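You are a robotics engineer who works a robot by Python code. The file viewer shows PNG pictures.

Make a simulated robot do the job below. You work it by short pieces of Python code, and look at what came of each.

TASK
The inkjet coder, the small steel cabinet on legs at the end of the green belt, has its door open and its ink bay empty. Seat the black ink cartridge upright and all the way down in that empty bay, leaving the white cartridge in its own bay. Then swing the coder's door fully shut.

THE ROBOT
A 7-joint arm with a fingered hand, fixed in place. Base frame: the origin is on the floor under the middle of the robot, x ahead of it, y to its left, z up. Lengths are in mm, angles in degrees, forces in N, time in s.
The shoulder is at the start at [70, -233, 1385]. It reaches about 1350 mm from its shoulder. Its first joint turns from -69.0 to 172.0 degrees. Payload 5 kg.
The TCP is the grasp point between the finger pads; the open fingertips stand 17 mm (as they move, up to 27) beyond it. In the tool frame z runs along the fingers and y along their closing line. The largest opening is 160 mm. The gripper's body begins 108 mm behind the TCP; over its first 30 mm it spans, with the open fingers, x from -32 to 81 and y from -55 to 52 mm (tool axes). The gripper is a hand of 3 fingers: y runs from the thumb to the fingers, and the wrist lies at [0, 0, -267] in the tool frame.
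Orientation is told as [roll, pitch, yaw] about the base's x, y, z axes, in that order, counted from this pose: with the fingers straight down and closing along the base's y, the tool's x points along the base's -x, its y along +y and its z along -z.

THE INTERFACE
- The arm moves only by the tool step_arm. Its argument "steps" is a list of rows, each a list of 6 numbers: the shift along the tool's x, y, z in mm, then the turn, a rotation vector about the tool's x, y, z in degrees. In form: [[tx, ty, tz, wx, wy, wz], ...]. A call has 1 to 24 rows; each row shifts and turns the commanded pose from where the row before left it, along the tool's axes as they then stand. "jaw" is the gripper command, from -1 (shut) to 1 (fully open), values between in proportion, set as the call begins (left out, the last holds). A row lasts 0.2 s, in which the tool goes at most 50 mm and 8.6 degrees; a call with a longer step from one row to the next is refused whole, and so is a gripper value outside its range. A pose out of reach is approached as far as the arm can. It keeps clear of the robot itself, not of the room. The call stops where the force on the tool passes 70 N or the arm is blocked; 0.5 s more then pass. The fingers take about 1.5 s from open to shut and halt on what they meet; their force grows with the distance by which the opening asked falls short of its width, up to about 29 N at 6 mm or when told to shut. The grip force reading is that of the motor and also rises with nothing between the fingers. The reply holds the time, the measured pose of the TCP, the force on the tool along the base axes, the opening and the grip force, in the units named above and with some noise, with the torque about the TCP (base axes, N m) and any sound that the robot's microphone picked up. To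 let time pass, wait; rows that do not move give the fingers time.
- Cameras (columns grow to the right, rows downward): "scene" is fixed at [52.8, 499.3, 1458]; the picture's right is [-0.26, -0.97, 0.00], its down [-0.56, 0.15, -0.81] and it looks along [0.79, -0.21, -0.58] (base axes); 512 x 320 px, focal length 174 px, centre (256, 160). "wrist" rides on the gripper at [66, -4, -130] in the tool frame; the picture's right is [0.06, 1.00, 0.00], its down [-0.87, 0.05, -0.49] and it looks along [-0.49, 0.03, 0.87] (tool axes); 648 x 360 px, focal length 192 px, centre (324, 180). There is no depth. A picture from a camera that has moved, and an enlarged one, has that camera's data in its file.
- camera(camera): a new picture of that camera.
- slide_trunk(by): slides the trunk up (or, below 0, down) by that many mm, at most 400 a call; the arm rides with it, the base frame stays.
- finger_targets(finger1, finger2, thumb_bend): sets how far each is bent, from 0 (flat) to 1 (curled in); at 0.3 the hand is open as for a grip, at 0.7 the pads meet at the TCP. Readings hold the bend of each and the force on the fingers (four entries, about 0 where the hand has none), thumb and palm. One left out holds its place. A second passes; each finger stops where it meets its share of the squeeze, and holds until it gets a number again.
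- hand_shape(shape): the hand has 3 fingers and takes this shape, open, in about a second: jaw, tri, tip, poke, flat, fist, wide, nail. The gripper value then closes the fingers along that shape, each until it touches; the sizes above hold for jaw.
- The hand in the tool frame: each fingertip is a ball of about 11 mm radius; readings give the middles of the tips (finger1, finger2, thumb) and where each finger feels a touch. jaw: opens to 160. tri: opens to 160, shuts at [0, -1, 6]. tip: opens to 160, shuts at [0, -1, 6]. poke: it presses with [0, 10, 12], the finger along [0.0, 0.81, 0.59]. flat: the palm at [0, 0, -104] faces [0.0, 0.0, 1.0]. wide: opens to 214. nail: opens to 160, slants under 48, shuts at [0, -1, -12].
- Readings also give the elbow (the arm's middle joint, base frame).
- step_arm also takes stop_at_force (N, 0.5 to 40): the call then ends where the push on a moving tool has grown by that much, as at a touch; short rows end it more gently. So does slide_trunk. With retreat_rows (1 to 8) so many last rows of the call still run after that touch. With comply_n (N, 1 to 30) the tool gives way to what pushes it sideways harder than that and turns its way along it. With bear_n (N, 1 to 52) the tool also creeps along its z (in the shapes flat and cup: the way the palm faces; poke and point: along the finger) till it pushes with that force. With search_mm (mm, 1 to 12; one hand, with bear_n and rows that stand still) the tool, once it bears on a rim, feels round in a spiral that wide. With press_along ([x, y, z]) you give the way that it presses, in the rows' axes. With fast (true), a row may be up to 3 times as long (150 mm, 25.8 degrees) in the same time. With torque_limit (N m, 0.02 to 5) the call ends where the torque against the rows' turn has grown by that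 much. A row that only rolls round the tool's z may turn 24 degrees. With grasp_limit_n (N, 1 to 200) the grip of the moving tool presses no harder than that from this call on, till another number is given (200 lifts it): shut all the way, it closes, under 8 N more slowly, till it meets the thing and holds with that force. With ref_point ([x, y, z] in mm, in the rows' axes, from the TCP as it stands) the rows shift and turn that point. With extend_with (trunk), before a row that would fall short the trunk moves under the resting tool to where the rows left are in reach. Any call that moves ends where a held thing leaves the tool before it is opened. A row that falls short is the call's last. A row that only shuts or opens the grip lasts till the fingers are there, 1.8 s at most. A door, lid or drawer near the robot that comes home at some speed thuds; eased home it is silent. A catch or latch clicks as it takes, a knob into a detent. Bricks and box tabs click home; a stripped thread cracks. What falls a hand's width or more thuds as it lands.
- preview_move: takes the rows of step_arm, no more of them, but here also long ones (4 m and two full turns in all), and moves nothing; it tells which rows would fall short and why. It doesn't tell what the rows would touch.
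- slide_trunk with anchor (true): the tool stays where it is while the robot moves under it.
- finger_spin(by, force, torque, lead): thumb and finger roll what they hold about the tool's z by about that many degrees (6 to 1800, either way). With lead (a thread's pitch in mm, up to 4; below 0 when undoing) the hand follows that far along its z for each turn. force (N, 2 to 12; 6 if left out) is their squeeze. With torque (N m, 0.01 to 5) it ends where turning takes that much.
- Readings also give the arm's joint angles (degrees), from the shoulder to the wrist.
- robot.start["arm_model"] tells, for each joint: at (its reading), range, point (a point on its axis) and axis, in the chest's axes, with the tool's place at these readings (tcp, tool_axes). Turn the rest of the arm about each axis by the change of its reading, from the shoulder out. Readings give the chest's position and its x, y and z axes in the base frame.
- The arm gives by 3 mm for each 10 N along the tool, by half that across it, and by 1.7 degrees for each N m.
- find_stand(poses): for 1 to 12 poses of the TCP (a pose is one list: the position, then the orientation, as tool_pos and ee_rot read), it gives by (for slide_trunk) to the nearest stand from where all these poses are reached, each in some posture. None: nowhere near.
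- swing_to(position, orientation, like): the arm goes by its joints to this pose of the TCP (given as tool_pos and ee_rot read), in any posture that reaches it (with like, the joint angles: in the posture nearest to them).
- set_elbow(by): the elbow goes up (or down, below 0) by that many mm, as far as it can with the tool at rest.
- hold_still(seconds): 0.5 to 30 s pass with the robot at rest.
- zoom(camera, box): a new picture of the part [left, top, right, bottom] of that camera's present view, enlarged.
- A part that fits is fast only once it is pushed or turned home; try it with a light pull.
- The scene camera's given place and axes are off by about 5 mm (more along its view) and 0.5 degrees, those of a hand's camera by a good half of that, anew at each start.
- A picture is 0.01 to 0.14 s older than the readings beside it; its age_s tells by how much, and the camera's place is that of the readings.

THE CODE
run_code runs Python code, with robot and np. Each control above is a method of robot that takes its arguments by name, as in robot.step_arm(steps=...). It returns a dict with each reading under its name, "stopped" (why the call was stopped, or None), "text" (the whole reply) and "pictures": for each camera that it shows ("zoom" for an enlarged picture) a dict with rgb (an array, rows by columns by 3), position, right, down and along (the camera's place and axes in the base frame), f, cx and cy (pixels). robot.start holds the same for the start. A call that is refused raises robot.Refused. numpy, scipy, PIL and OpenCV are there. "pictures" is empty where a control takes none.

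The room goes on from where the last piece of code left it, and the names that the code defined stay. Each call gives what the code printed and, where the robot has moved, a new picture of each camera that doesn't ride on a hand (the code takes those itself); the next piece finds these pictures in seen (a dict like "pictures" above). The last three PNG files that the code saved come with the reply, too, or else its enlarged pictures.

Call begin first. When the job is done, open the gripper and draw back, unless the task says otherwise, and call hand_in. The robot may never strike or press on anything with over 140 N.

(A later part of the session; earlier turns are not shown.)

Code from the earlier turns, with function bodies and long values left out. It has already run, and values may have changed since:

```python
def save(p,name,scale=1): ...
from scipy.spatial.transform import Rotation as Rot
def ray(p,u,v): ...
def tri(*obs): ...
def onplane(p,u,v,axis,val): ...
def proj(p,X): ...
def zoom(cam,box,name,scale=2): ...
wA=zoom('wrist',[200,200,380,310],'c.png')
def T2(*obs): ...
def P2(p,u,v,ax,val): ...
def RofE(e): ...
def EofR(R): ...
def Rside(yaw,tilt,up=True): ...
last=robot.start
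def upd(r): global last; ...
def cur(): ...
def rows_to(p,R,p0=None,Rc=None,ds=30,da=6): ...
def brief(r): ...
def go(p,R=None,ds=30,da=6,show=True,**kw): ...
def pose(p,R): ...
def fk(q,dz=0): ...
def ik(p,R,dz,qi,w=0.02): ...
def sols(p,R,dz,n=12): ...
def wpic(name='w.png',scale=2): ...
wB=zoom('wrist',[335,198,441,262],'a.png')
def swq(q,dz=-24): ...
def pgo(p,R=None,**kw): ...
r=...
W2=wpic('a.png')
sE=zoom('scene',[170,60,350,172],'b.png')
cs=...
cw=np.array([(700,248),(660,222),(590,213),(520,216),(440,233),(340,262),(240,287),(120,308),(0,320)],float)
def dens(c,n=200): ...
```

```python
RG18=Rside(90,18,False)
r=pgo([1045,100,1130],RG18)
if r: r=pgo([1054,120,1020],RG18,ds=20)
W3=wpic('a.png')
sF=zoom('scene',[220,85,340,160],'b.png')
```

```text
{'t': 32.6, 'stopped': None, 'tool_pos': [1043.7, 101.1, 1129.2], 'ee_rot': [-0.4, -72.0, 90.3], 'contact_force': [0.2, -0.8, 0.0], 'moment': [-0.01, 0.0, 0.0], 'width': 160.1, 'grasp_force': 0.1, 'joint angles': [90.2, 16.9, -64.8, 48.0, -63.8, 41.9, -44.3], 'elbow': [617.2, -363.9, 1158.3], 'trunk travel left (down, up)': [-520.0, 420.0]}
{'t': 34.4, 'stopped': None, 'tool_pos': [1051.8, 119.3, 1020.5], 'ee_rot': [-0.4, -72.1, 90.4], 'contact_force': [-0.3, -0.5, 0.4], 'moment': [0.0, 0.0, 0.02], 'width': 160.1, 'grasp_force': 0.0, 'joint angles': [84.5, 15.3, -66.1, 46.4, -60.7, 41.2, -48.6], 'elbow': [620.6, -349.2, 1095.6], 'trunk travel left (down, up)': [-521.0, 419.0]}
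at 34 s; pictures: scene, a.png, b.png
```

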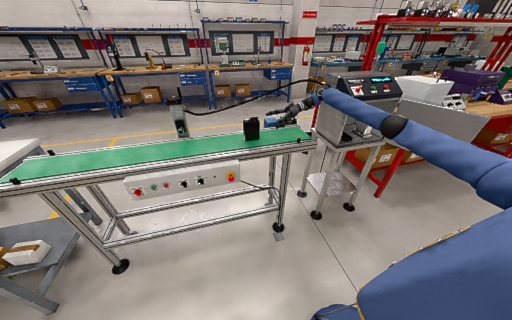

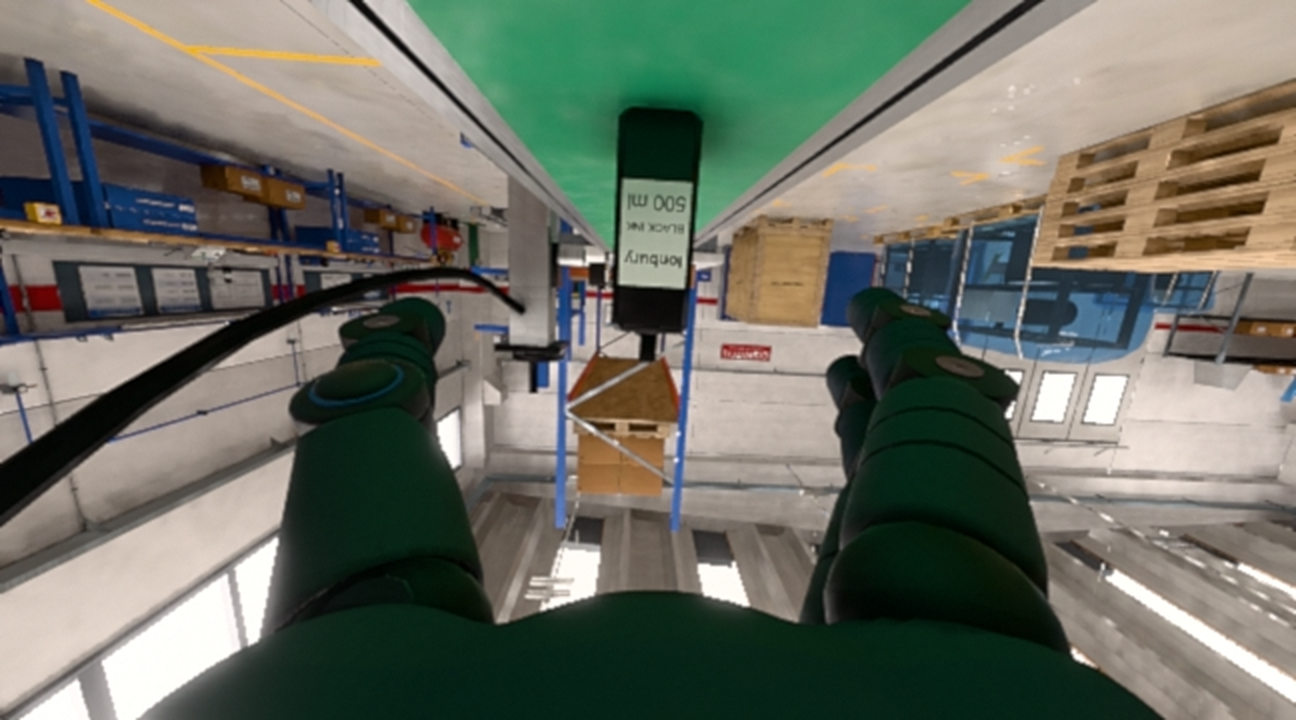

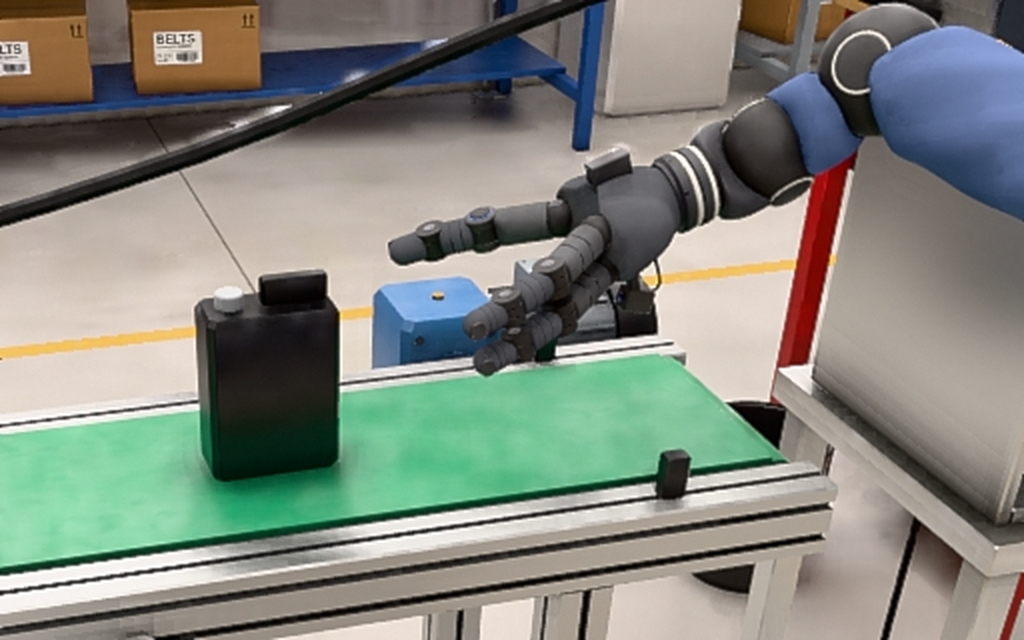

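```python
wD=zoom('wrist',[210,45,450,185],'a.png')
print(wD['position'],wD['along'])
```

```text
[1059.1  -23.4  998.1] [-0.   1.   0.2]
at 34 s; pictures: a.png
```

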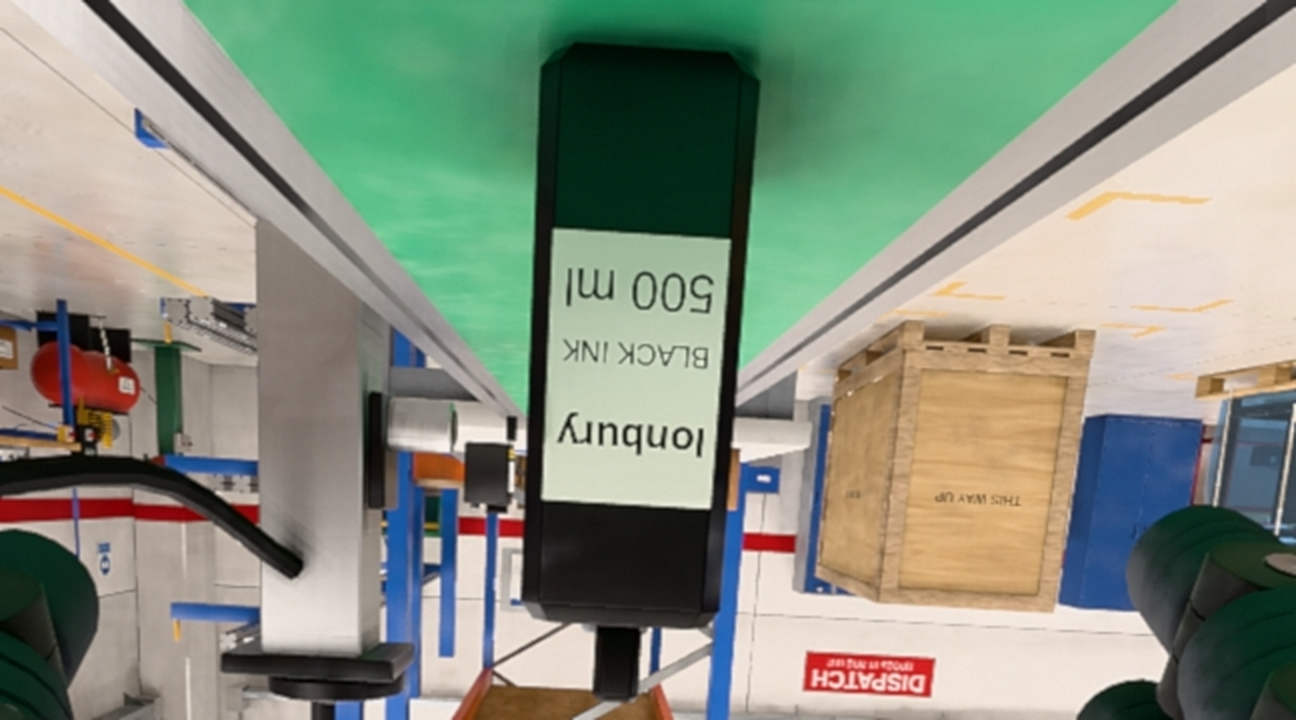

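```python
print('label low near',T2((wD,731,239),(wB,466,229)))
print('label high near',T2((wD,712,509),(wB,507,419)))
print('label low far',T2((wD,553,228),(wB,408,293)))
print('label high far',T2((wD,542,501),(wB,446,486)))
for n,u,v,y in (('bot',577,43,212),('bot',727,52,212),('side',541,70,217),('side',760,82,217),('top',541,619,217),('top',700,627,217),('sidetop',523,598,217),('sidetop',720,607,217),('tab',615,697,219)):
    print(n,P2(wD,u,v,1,y))
```

```text
label low near (array([1031. ,  209. ,  939.8]), [2.9, 2.9])
label high near (array([1030.8,  208.6,  999. ]), [2.1, 2.1])
label low far (array([1069.6,  208.8,  939.2]), [4.0, 4.0])
label high far (array([1069.9,  209.3,  999.3]), [2.5, 2.5])
bot [1068.4  212.   905. ]
bot [1036.2  212.   904.4]
side [1076.2  217.   908.9]
side [1027.9  217.   907.9]
top [1070.5  217.  1029.8]
top [1031.6  217.  1029.4]
sidetop [1075.1  217.  1024.9]
sidetop [1027.1  217.  1024.2]
tab [1051.2  219.  1048.6]
at 34 s; pictures: none, as the robot has not moved
```

```python
r=pgo([1051.5,170,990],RG18,ds=15,jaw=0.35)
if r: r=pgo([1051.5,258,978],RG18,ds=10,stop_at_force=6)
print(r['fingertips'])
W4=wpic('a.png')
sF=zoom('scene',[220,95,310,151],'b.png')
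```

```text
{'t': 35.6, 'stopped': None, 'tool_pos': [1052.9, 169.8, 991.0], 'ee_rot': [0.6, -71.6, 89.6], 'contact_force': [0.7, 0.6, 0.2], 'moment': [-0.03, 0.01, 0.0], 'width': 110.7, 'grasp_force': 5.3, 'joint angles': [83.4, 11.6, -67.2, 44.1, -58.3, 39.9, -48.4], 'elbow': [624.3, -311.0, 1087.4], 'trunk travel left (down, up)': [-520.0, 420.0]}
{'t': 39.7, 'stopped': None, 'tool_pos': [1052.5, 257.1, 977.5], 'ee_rot': [0.4, -72.2, 89.9], 'contact_force': [-0.4, 0.2, -0.3], 'moment': [0.01, 0.0, 0.01], 'width': 107.2, 'grasp_force': 0.0, 'joint angles': [83.2, 4.8, -68.2, 39.5, -54.6, 38.5, -47.2], 'elbow': [630.6, -244.5, 1084.9], 'trunk travel left (down, up)': [-526.0, 414.0]}
[[14.8, 64.1, 4.8], [-14.8, 64.0, 5.9], [-0.3, -66.6, 5.7]]
at 40 s; pictures: scene, a.png, b.png
```

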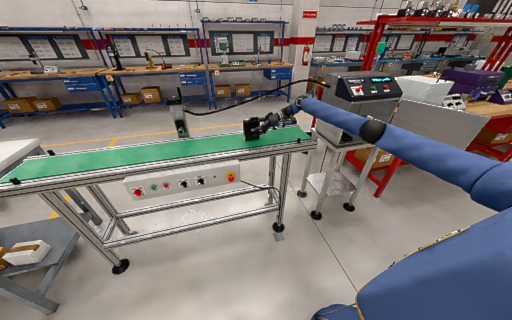

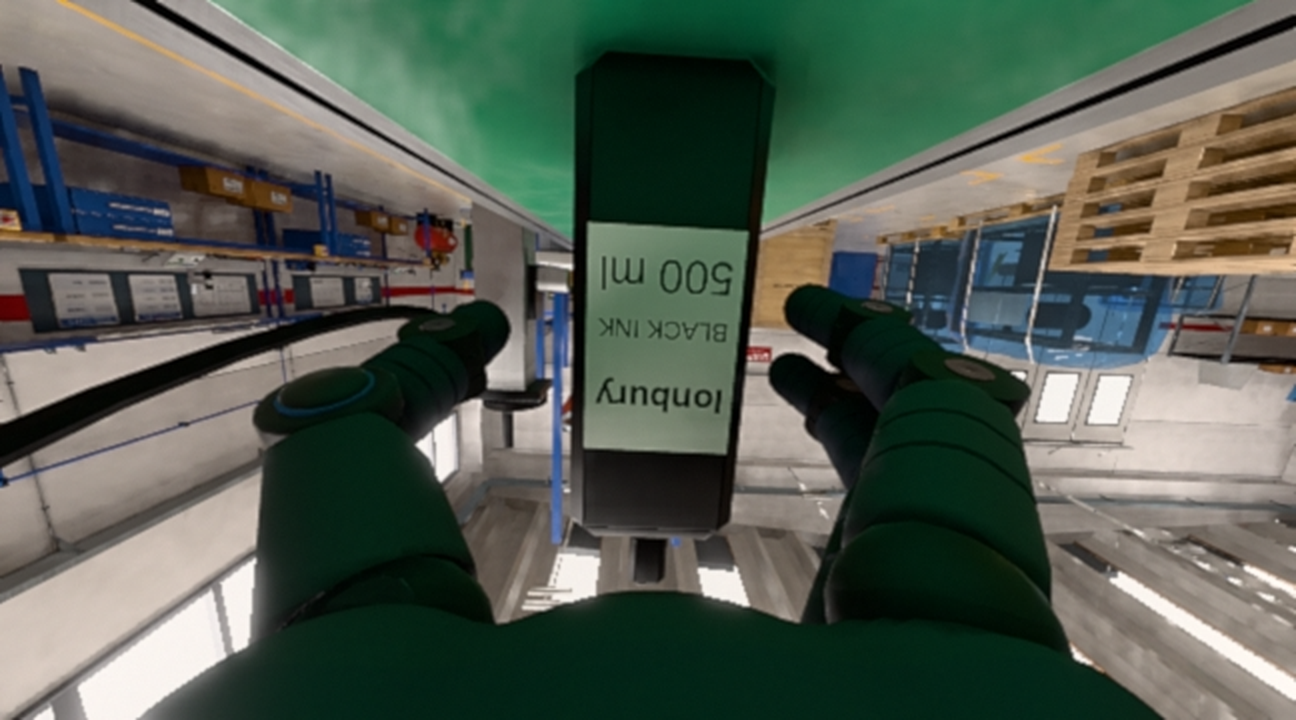

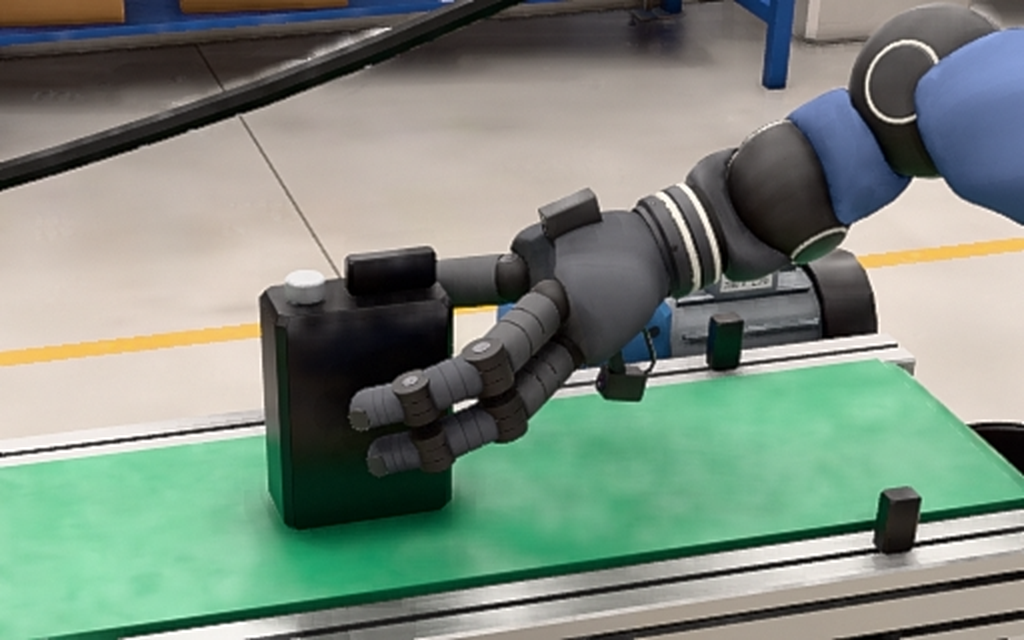

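```python
print('label low near',T2((W4,748,231),(wD,731,239)), P2(W4,748,231,1,210))
print('label low far',T2((W4,588,222),(wD,553,228)),P2(W4,588,222,1,210))
print('label high near',P2(W4,728,455,1,210),'far',P2(W4,582,449,1,210))
print('bottom',P2(W4,607,52,1,210),P2(W4,748,60,1,210))
p,R=cur()
for t in last['fingertips']: print(p+R@np.array(t),2*proj(W4,p+R@np.array(t)))
print(W4['position'])
```

```text
label low near (array([1031.6,  211.9,  940.9]), [1.0, 1.0]) [1031.5  210.   940.3]
label low far (array([1072.6,  234. ,  937.1]), [0.4, 0.4]) [1069.1  210.   940.5]
label high near [1030.6  210.   997.2] far [1069.2  210.   997.2]
bottom [1065.9  210.   905.6] [1035.3  210.   905. ]
[988.4 256.8 962.1] [821.7 315.6]
[988.5 266.9 989.9] [800.  381.4]
[1119.1  262.9  975.9] [472.2 331.8]
[1056.5  115.6  953.2]
at 40 s; pictures: none, as the robot has not moved
```

```python
r=go([1049,256,977.5],RG18,ds=5)
r=upd(robot.step_arm(steps=[[0]*6]*3,jaw=-0.2));brief(r)
r=upd(robot.step_arm(steps=[[0]*6]*8,jaw=-1));brief(r);print(r['text'])
W5=wpic('a.png')
sF=zoom('scene',[220,95,310,151],'b.png')
```

```text
{'t': 40.4, 'stopped': None, 'tool_pos': [1048.6, 257.8, 977.8], 'ee_rot': [-0.7, -72.1, 90.3], 'contact_force': [0.0, 0.5, -0.2], 'moment': [-0.04, 0.01, 0.01], 'width': 107.2, 'grasp_force': 0.0, 'joint angles': [82.4, 5.8, -66.9, 42.1, -54.2, 36.3, -46.5], 'elbow': [629.8, -252.8, 1074.1], 'trunk travel left (down, up)': [-526.0, 414.0]}
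{'t': 42.2, 'stopped': None, 'tool_pos': [1048.7, 257.5, 977.9], 'ee_rot': [-0.6, -72.1, 90.4], 'contact_force': [0.6, 0.1, 0.5], 'moment': [0.02, 0.03, 0.0], 'width': 63.9, 'grasp_force': 0.1, 'joint angles': [82.4, 5.8, -66.9, 42.1, -54.2, 36.3, -46.5], 'elbow': [629.8, -252.8, 1074.1], 'trunk travel left (down, up)': [-526.0, 414.0]}
{'t': 44.8, 'stopped': None, 'tool_pos': [1048.6, 258.2, 977.6], 'ee_rot': [-0.5, -72.1, 90.4], 'contact_force': [0.6, 2.3, 0.2], 'moment': [0.0, 0.04, 0.02], 'width': 45.4, 'grasp_force': 28.8, 'joint angles': [82.4, 5.7, -67.0, 42.0, -54.2, 36.5, -46.5], 'elbow': [627.2, -258.1, 1077.8], 'trunk travel left (down, up)': [-526.0, 414.0]}
t: 44.8
tool_pos: [1048.6, 258.2, 977.6]
ee_rot: [-0.5, -72.1, 90.4]
contact_force: [0.6, 2.3, 0.2]
mean force: [0.19, 1.08, 0.06]
moment: [0.0, 0.04, 0.02]
width: 45.4
grasp_force: 28.8
shape: jaw
bend: [0.59, 0.59, 0.59]
finger forces: [13.1, 12.9, 0.0, 0.1, 26.2, 0.0]
fingertips: [[15.1, 33.4, 6.1], [-15.4, 33.6, 5.8], [0.2, -32.6, 3.5]]
touch: [[14.7, 26.0, 6.4], [-15.2, 26.4, 6.1], [0.9, -23.5, 4.2]]
joint angles: [82.4, 5.7, -67.0, 42.0, -54.2, 36.5, -46.5]
elbow: [627.2, -258.1, 1077.8]
joints allow a turn about the tool's z of: [270.0, -210.0]
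trunk travel left (down, up): [-526.0, 414.0]
chest position: [6.2, -2.1, 1134.8]
chest axes: [[1.0, 0.0, -0.0062], [0.0, 1.0, 0.0016], [0.0062, -0.0016, 1.0]]
at 45 s; pictures: scene, a.png, b.png
```

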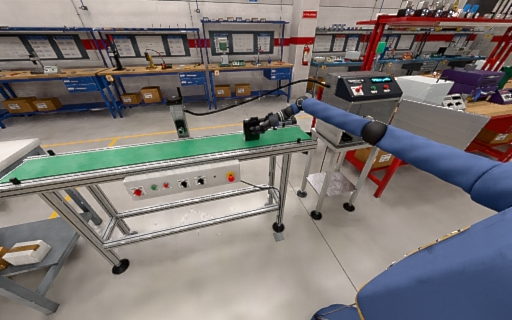

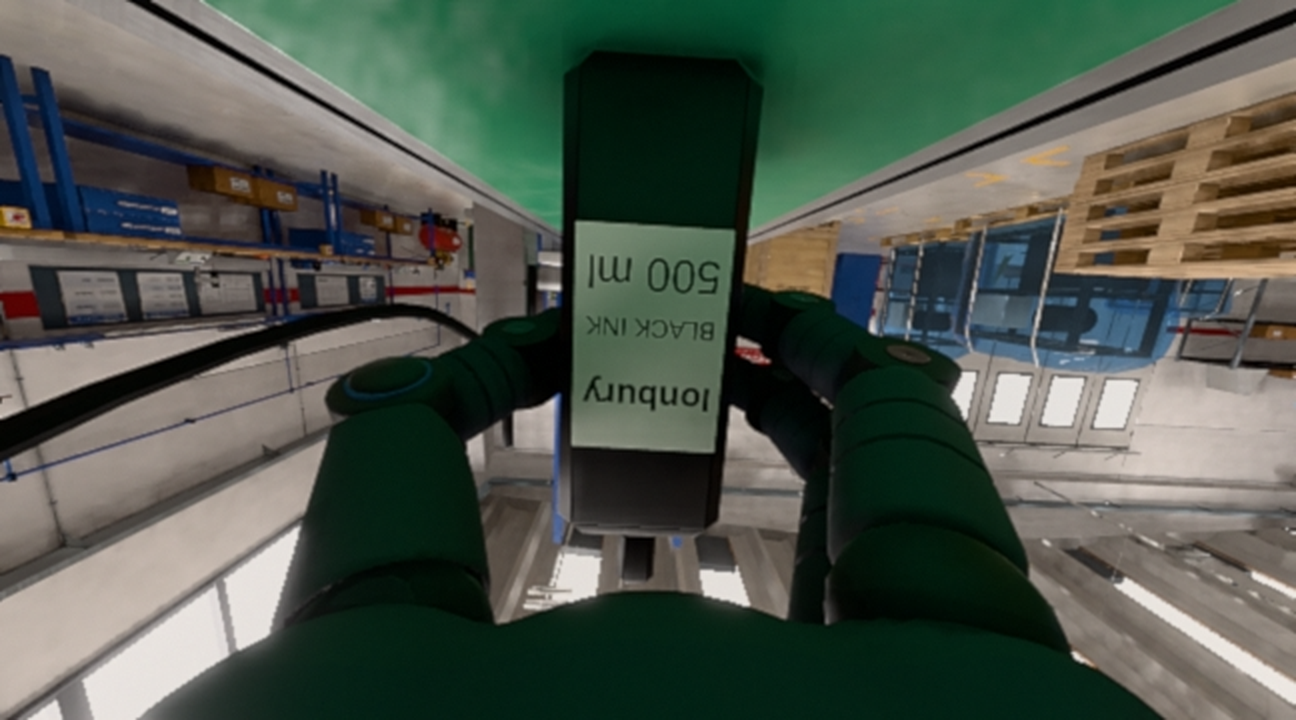

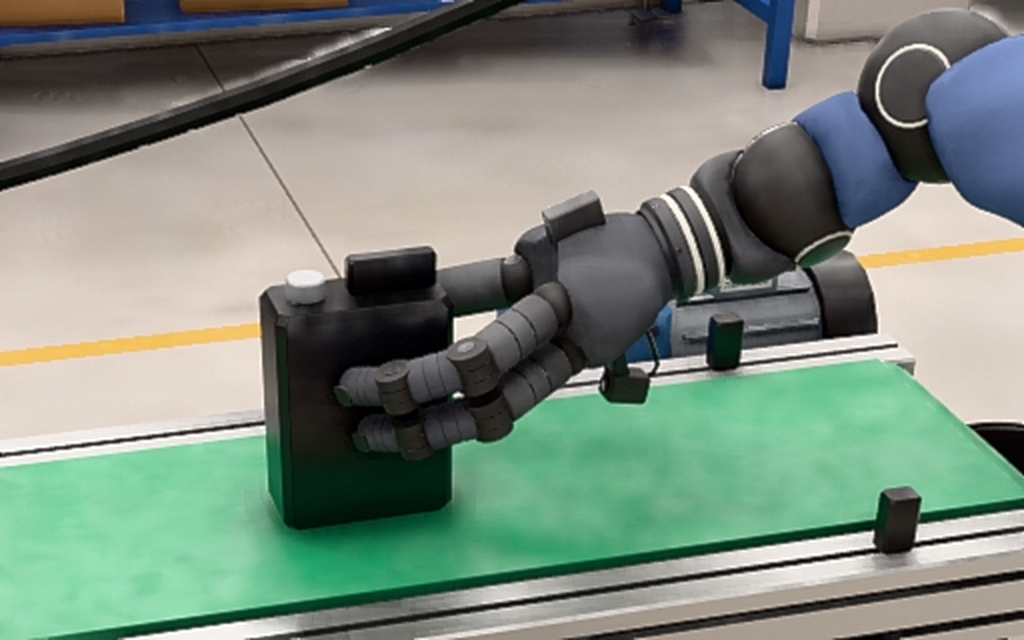

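```python
pG,RGr=cur()
r=go(pG+[0,0,50],RGr,ds=8)
h=upd(robot.hold_still(seconds=1));print(h['text'])
W6=wpic('a.png')
sF=zoom('scene',[220,95,310,151],'b.png')
```

```text
{'t': 46.6, 'stopped': None, 'tool_pos': [1047.5, 258.7, 1028.4], 'ee_rot': [-0.6, -72.1, 90.4], 'contact_force': [0.5, -0.8, -5.9], 'moment': [-0.01, 0.03, -0.01], 'width': 45.4, 'grasp_force': 29.0, 'joint angles': [85.1, 5.9, -66.1, 42.7, -55.5, 36.1, -44.3], 'elbow': [631.0, -253.9, 1106.3], 'trunk travel left (down, up)': [-520.0, 420.0]}
t: 47.6
tool_pos: [1047.6, 258.6, 1028.2]
ee_rot: [-0.6, -72.1, 90.4]
contact_force: [-0.5, -0.1, -4.1]
mean force: [-0.26, -0.08, -5.13]
moment: [0.0, -0.02, -0.01]
width: 45.4
grasp_force: 28.9
shape: jaw
bend: [0.59, 0.59, 0.59]
finger forces: [13.1, 13.1, 0.1, 0.0, 26.0, 0.1]
fingertips: [[15.1, 33.4, 6.1], [-15.4, 33.6, 5.8], [0.2, -32.6, 3.5]]
touch: [[14.6, 26.2, 5.9], [-14.5, 25.8, 6.7], [0.5, -23.8, 4.4]]
joint angles: [85.1, 5.9, -66.1, 42.7, -55.5, 36.1, -44.3]
elbow: [630.9, -254.6, 1103.7]
trunk travel left (down, up): [-526.0, 414.0]
chest position: [6.9, -3.0, 1135.2]
chest axes: [[1.0, 0.0, -0.0067], [0.0, 1.0, 0.0017], [0.0067, -0.0017, 1.0]]
at 48 s; pictures: scene, a.png, b.png
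```

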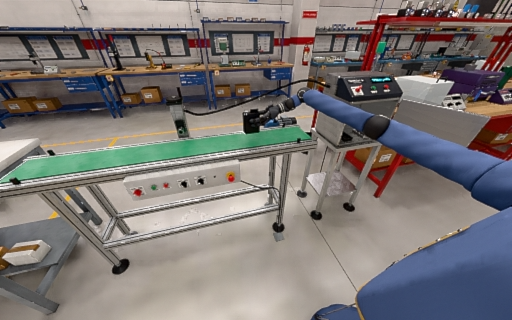

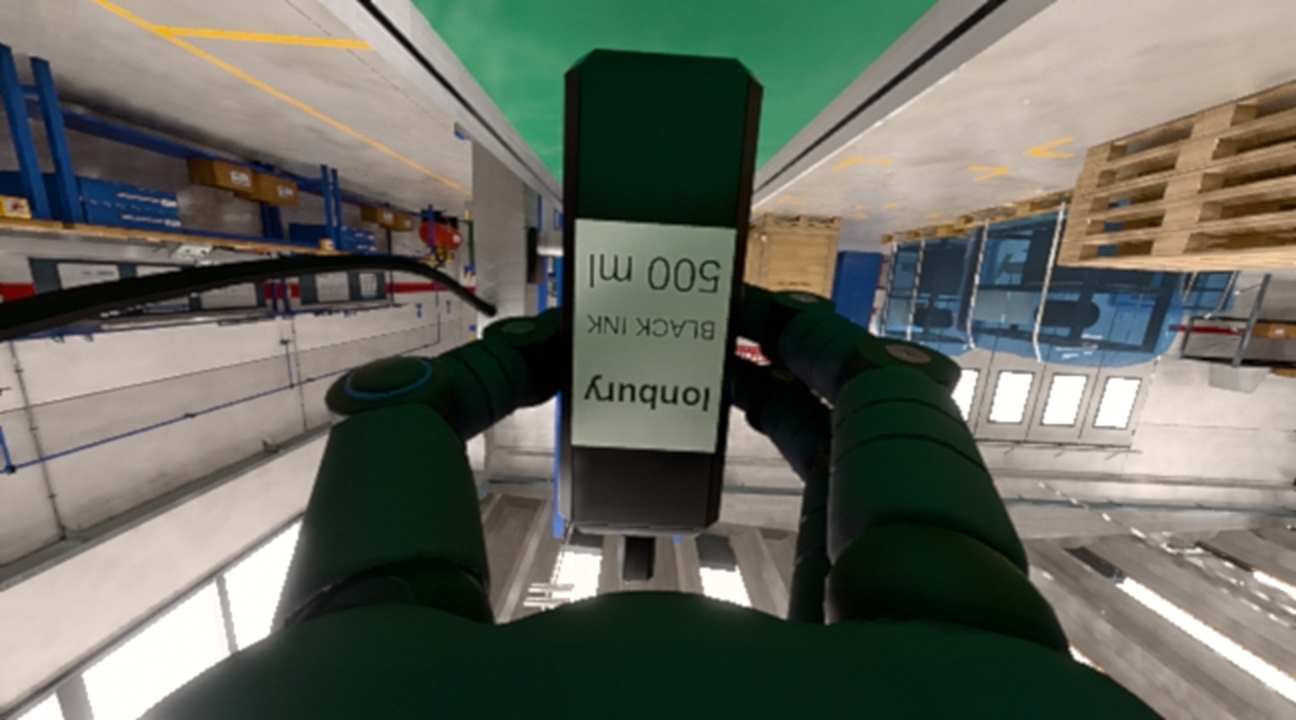

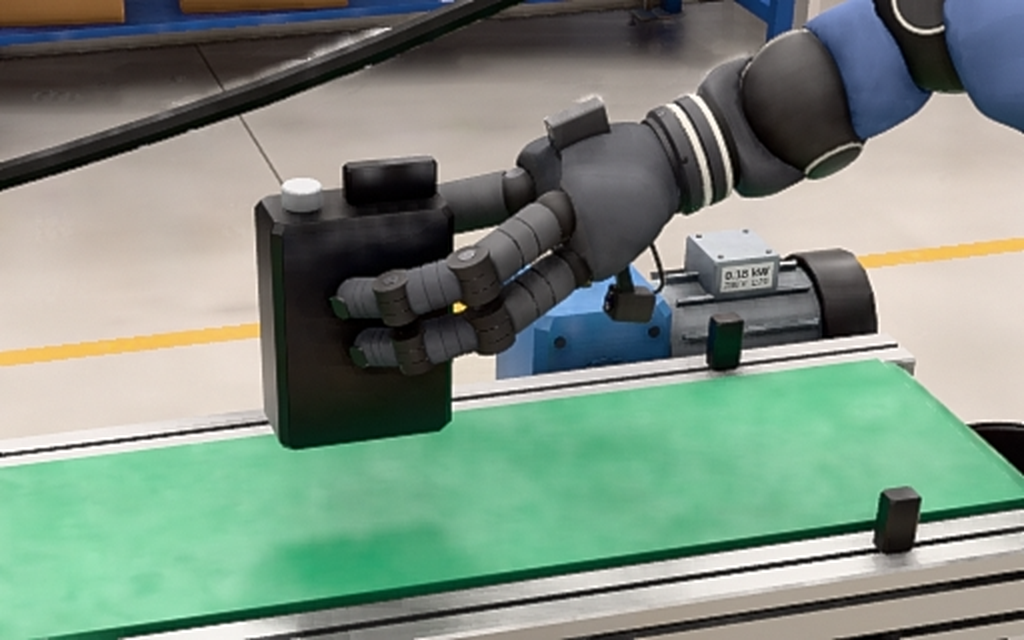

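```python
def Rz(a): return Rot.from_euler('z',a,degrees=True).as_matrix()
Rb=Rz(-90)@RGr
print(EofR(Rb), Rb)
r=pgo([900,180,1070],Rz(-20)@RGr,ds=20,da=4)
if r and not r['stopped']: r=pgo([780,-50,1060],Rz(-60)@RGr,ds=20,da=4)
if r and not r['stopped']: r=pgo([790,-400,1020],Rb,ds=20,da=4)
W7=wpic('a.png')
```

```text
[ -0.5 -72.1   0.4] [[-0.3  0.   1. ]
 [-0.   1.  -0. ]
 [-1.  -0.  -0.3]]
{'t': 50.4, 'stopped': None, 'tool_pos': [901.6, 179.6, 1069.2], 'ee_rot': [-1.0, -71.9, 70.8], 'contact_force': [0.4, 0.4, -4.9], 'moment': [0.0, -0.01, -0.02], 'width': 45.4, 'grasp_force': 28.8, 'joint angles': [70.1, 25.3, -51.3, 96.4, -49.3, -4.0, -14.9], 'elbow': [569.5, -443.0, 981.9], 'trunk travel left (down, up)': [-520.0, 420.0]}
{'t': 53.6, 'stopped': None, 'tool_pos': [780.7, -50.3, 1062.4], 'ee_rot': [0.5, -72.0, 29.7], 'contact_force': [0.3, 0.0, -4.5], 'moment': [-0.01, 0.01, 0.01], 'width': 45.3, 'grasp_force': 29.1, 'joint angles': [66.8, 45.8, -48.3, 133.6, -59.7, -45.3, 25.9], 'elbow': [456.9, -618.7, 988.9], 'trunk travel left (down, up)': [-520.0, 420.0]}
{'t': 57.7, 'stopped': None, 'tool_pos': [789.8, -400.3, 1020.6], 'ee_rot': [-0.6, -72.3, 0.1], 'contact_force': [0.1, 0.4, -4.7], 'moment': [-0.02, 0.02, -0.03], 'width': 45.2, 'grasp_force': 29.1, 'joint angles': [50.9, 75.9, -41.3, 134.1, -43.3, -50.8, 23.8], 'elbow': [215.7, -770.7, 1049.2], 'trunk travel left (down, up)': [-520.0, 420.0]}
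at 58 s; pictures: scene, a.png
```

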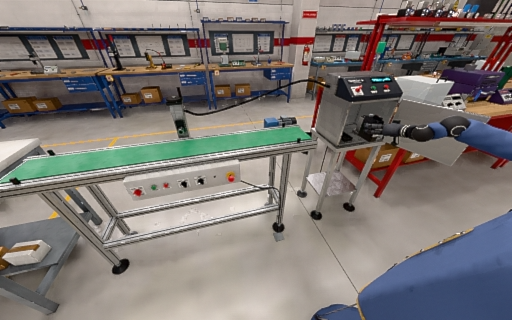

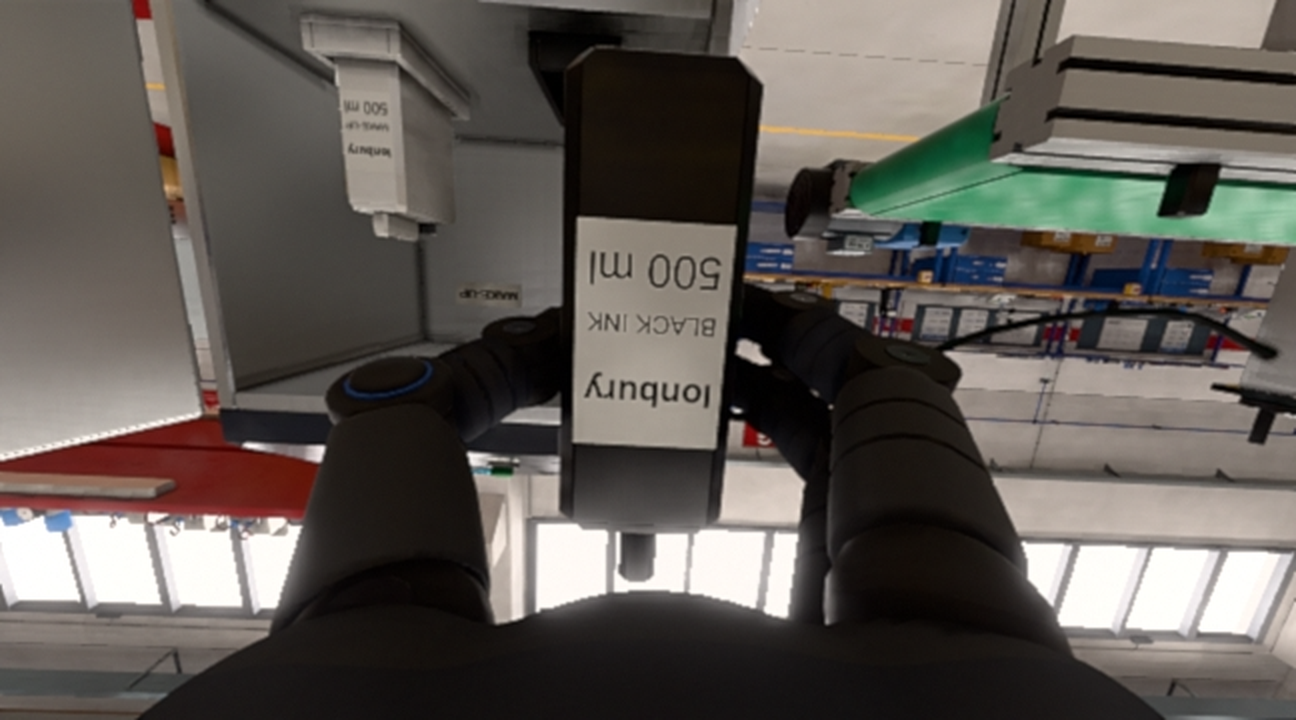

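```python
r=pgo([840,-365,975],Rb,ds=15)
W8=robot.camera(camera='wrist')['pictures']['wrist']
def zoom_at(cam,P,X,wd,name):
    u,v=proj(P,X);H,Wd=P['rgb'].shape[:2];h=wd*H/Wd
    l=min(max(0,u-wd/2),Wd-wd);t=min(max(0,v-h/2),H-h)
    return zoom(cam,[int(l),int(t),int(l+wd),int(t+h)],name)
wE=zoom_at('wrist',W8,[1010,-458,840],140,'a.png')
r=pgo([840,-550,975],Rb,ds=20)
W9=robot.camera(camera='wrist')['pictures']['wrist']
wF=zoom_at('wrist',W9,[1010,-458,840],140,'b.png')
save(W9,'c.png',2)
```

```text
{'t': 59.8, 'stopped': None, 'tool_pos': [838.6, -363.3, 973.0], 'ee_rot': [-0.8, -72.1, 0.7], 'contact_force': [-0.1, 0.4, -5.7], 'moment': [0.02, 0.0, -0.01], 'width': 45.2, 'grasp_force': 29.0, 'joint angles': [48.0, 68.2, -43.7, 129.1, -34.8, -55.2, 12.6], 'elbow': [261.6, -746.8, 999.5], 'trunk travel left (down, up)': [-520.0, 420.0]}
{'t': 62.3, 'stopped': None, 'tool_pos': [839.0, -551.5, 977.5], 'ee_rot': [-0.7, -72.1, 0.9], 'contact_force': [0.0, -0.7, -4.8], 'moment': [0.0, 0.01, -0.04], 'width': 45.2, 'grasp_force': 28.7, 'joint angles': [38.9, 86.5, -41.3, 120.3, -18.2, -32.2, 6.5], 'elbow': [131.8, -790.1, 1101.5], 'trunk travel left (down, up)': [-520.0, 420.0]}
at 62 s; pictures: scene, a.png, b.png, c.png
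```

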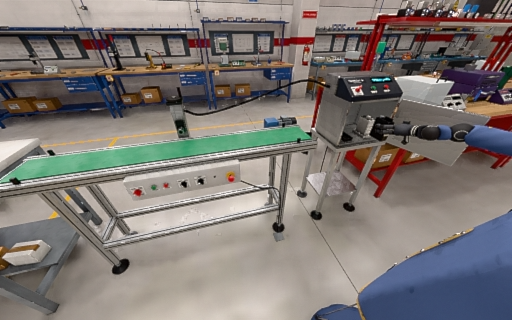

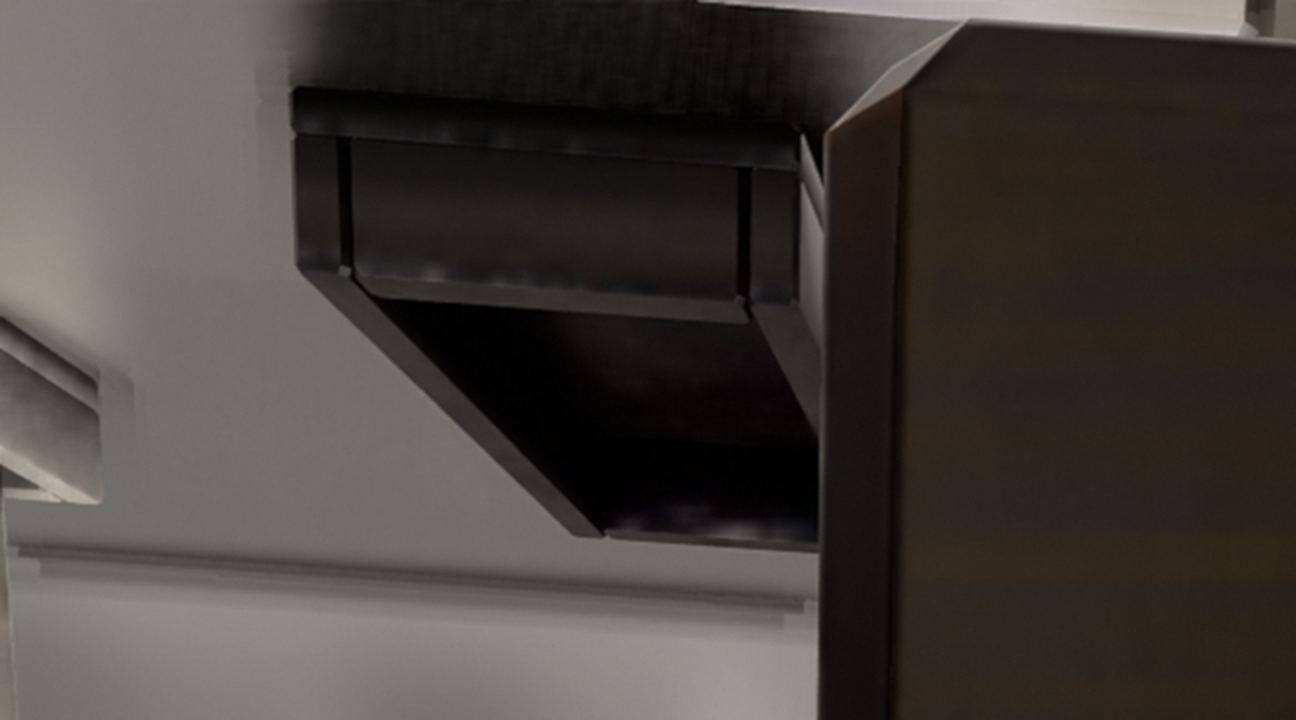

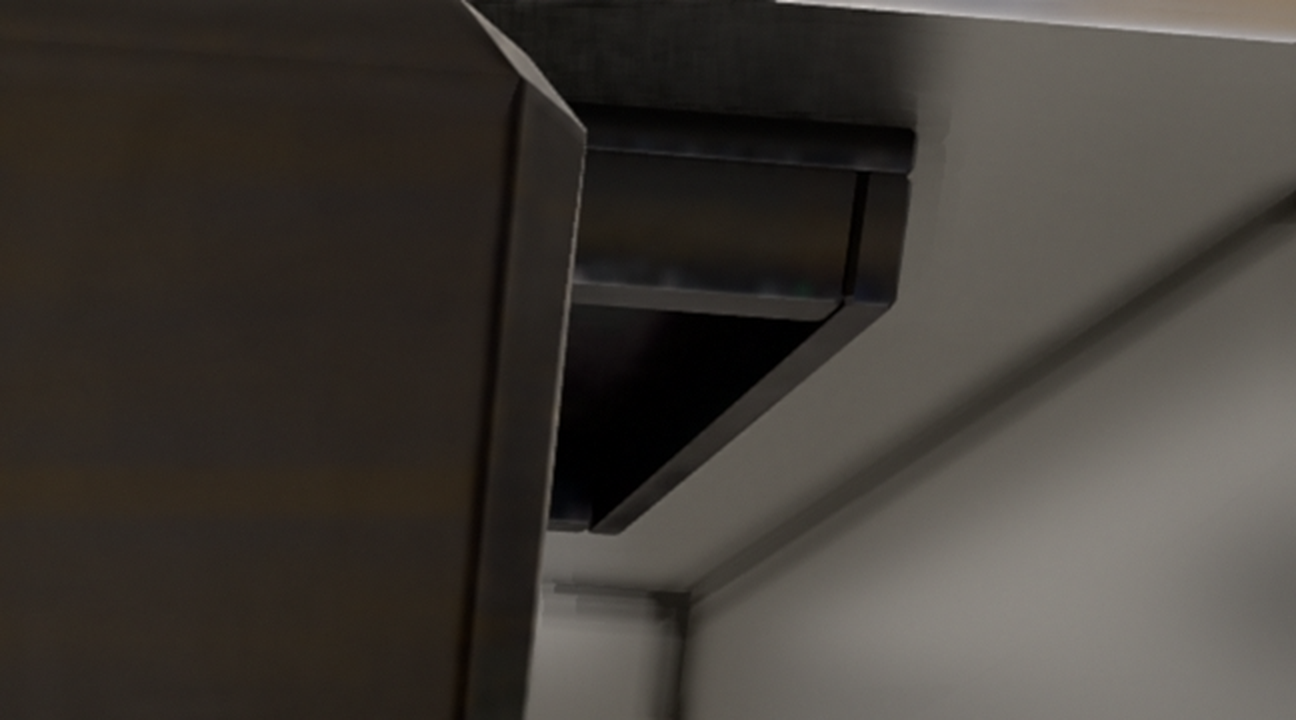

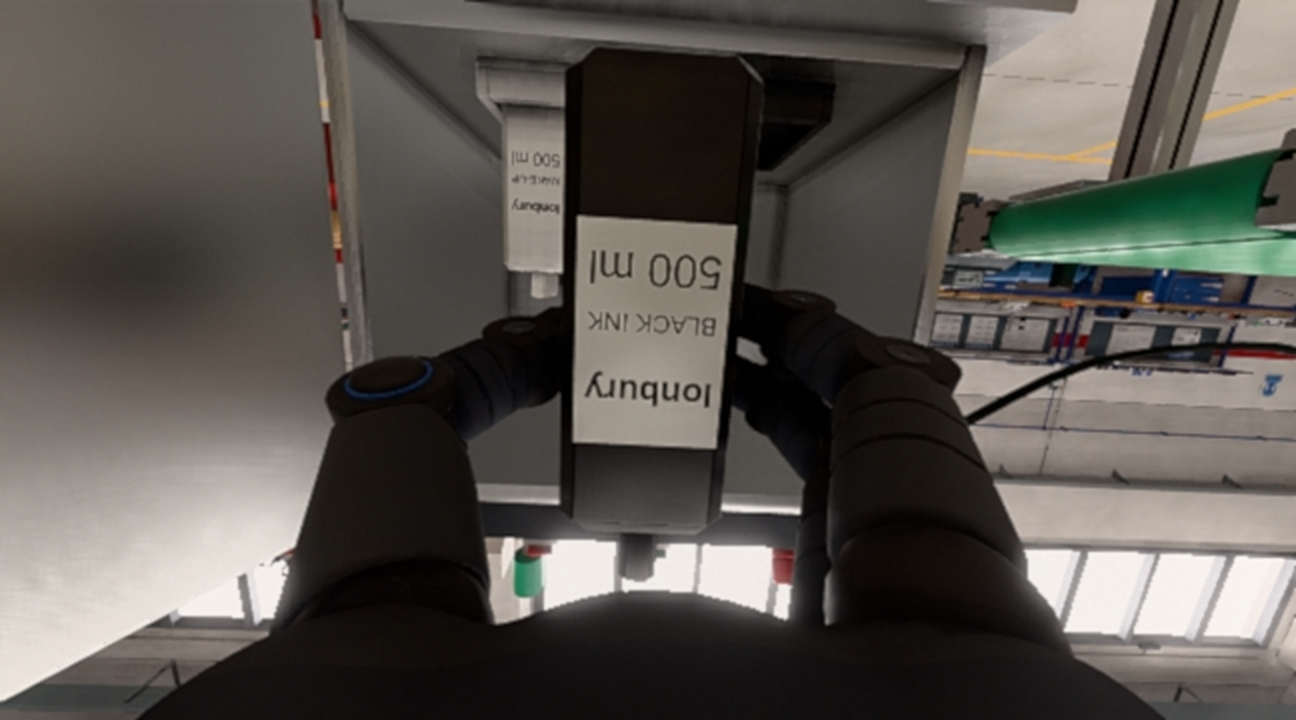

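```python
a=T2((wE,742,298),(wF,846,298));print('front wall top, left seam',a)
print('inner FL',T2((wE,747,323),(wF,825,320)))
print('outer FL top',T2((wE,796,303),(wF,893,304)))
print('outer FL bottom',T2((wE,799,125),(wF,914,129)))
print('plate top FL',T2((wE,799,169),(wF,911,175)))
zt=a[0][2]
for n,p,u,v in (('outer FR',wE,298,268),('seam FR',wE,346,270),('inner FR',wE,375,297),('outer BR',wE,574,535),('seam BR',wE,606,536),('inner BR',wE,600,529),('outer BL',wF,620,533),('seam BL',wF,589,531),('inner BL',wF,597,523),('outerFL',wF,893,304),('inner FL',wF,825,320)):
    print(n,P2(p,u,v,2,zt))
print('BR with first view',T2((wE,574,535),(wA,352,431)),'BL',T2((wF,620,533),(wA,487,435)))
print('FR with first view',T2((wE,298,268),(wA,320,269)),'FL',T2((wF,893,304),(wA,470,277),(wE,796,303)))
```

```text
front wall top, left seam (array([ 985.6, -437.5,  837.9]), [0.5, 0.5])
inner FL (array([ 991. , -438.1,  839. ]), [0.6, 0.6])
outer FL top (array([ 986.6, -429.9,  837.7]), [0.4, 0.4])
outer FL bottom (array([ 987.7, -430.1,  813.8]), [0.5, 0.5])
plate top FL (array([ 987. , -429.8,  820. ]), [0.3, 0.3])
outer FR [ 988.5 -503.   837.9]
seam FR [ 987.9 -495.8  837.9]
inner FR [ 996.8 -495.5  837.9]
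outer BR [1113.7 -504.2  837.9]
seam BR [1112.6 -497.   837.9]
inner BR [1107.8 -496.8  837.9]
outer BL [1107.1 -430.5  837.9]
seam BL [1107.4 -437.2  837.9]
inner BL [1101.3 -437.4  837.9]
outerFL [ 984.9 -430.6  837.9]
inner FL [ 992.3 -437.5  837.9]
BR with first view (array([1095. , -496.7,  842.8]), [1.3, 1.3]) BL (array([1106.3, -429.2,  836.2]), [2.3, 2.3])
FR with first view (array([ 974.7, -495.1,  843.3]), [1.4, 1.4]) FL (array([ 986.8, -428.4,  836.5]), [1.3, 3.3, 2.1])
at 62 s; pictures: none, as the robot has not moved
```

```python
Rb=Rz(-90.4)@RGr
r=pgo([850,-464,955],Rb,ds=15)
r=pgo([965,-464,950],Rb,ds=10,stop_at_force=5)
W10=wpic('c.png')
wG=zoom('wrist',[250,0,414,91],'a.png')
sG=zoom('scene',[325,105,395,149],'b.png')
```

```text
{'t': 64.2, 'stopped': None, 'tool_pos': [852.3, -465.3, 953.2], 'ee_rot': [-0.4, -72.0, 0.0], 'contact_force': [-0.6, -0.1, -5.3], 'moment': [0.01, 0.01, 0.01], 'width': 45.3, 'grasp_force': 28.6, 'joint angles': [45.2, 77.7, -45.9, 123.7, -22.6, -43.6, 6.6], 'elbow': [191.1, -775.5, 1039.9], 'trunk travel left (down, up)': [-520.0, 420.0]}
{'t': 69.2, 'stopped': None, 'tool_pos': [962.6, -464.5, 949.8], 'ee_rot': [-0.4, -72.0, 0.0], 'contact_force': [-0.3, -0.3, -4.5], 'moment': [0.01, 0.05, 0.02], 'width': 45.3, 'grasp_force': 29.3, 'joint angles': [49.9, 66.1, -45.3, 110.1, -25.3, -41.2, -0.8], 'elbow': [278.3, -733.4, 981.7], 'trunk travel left (down, up)': [-514.0, 426.0]}
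at 69 s; pictures: scene, c.png, a.png, b.png
```

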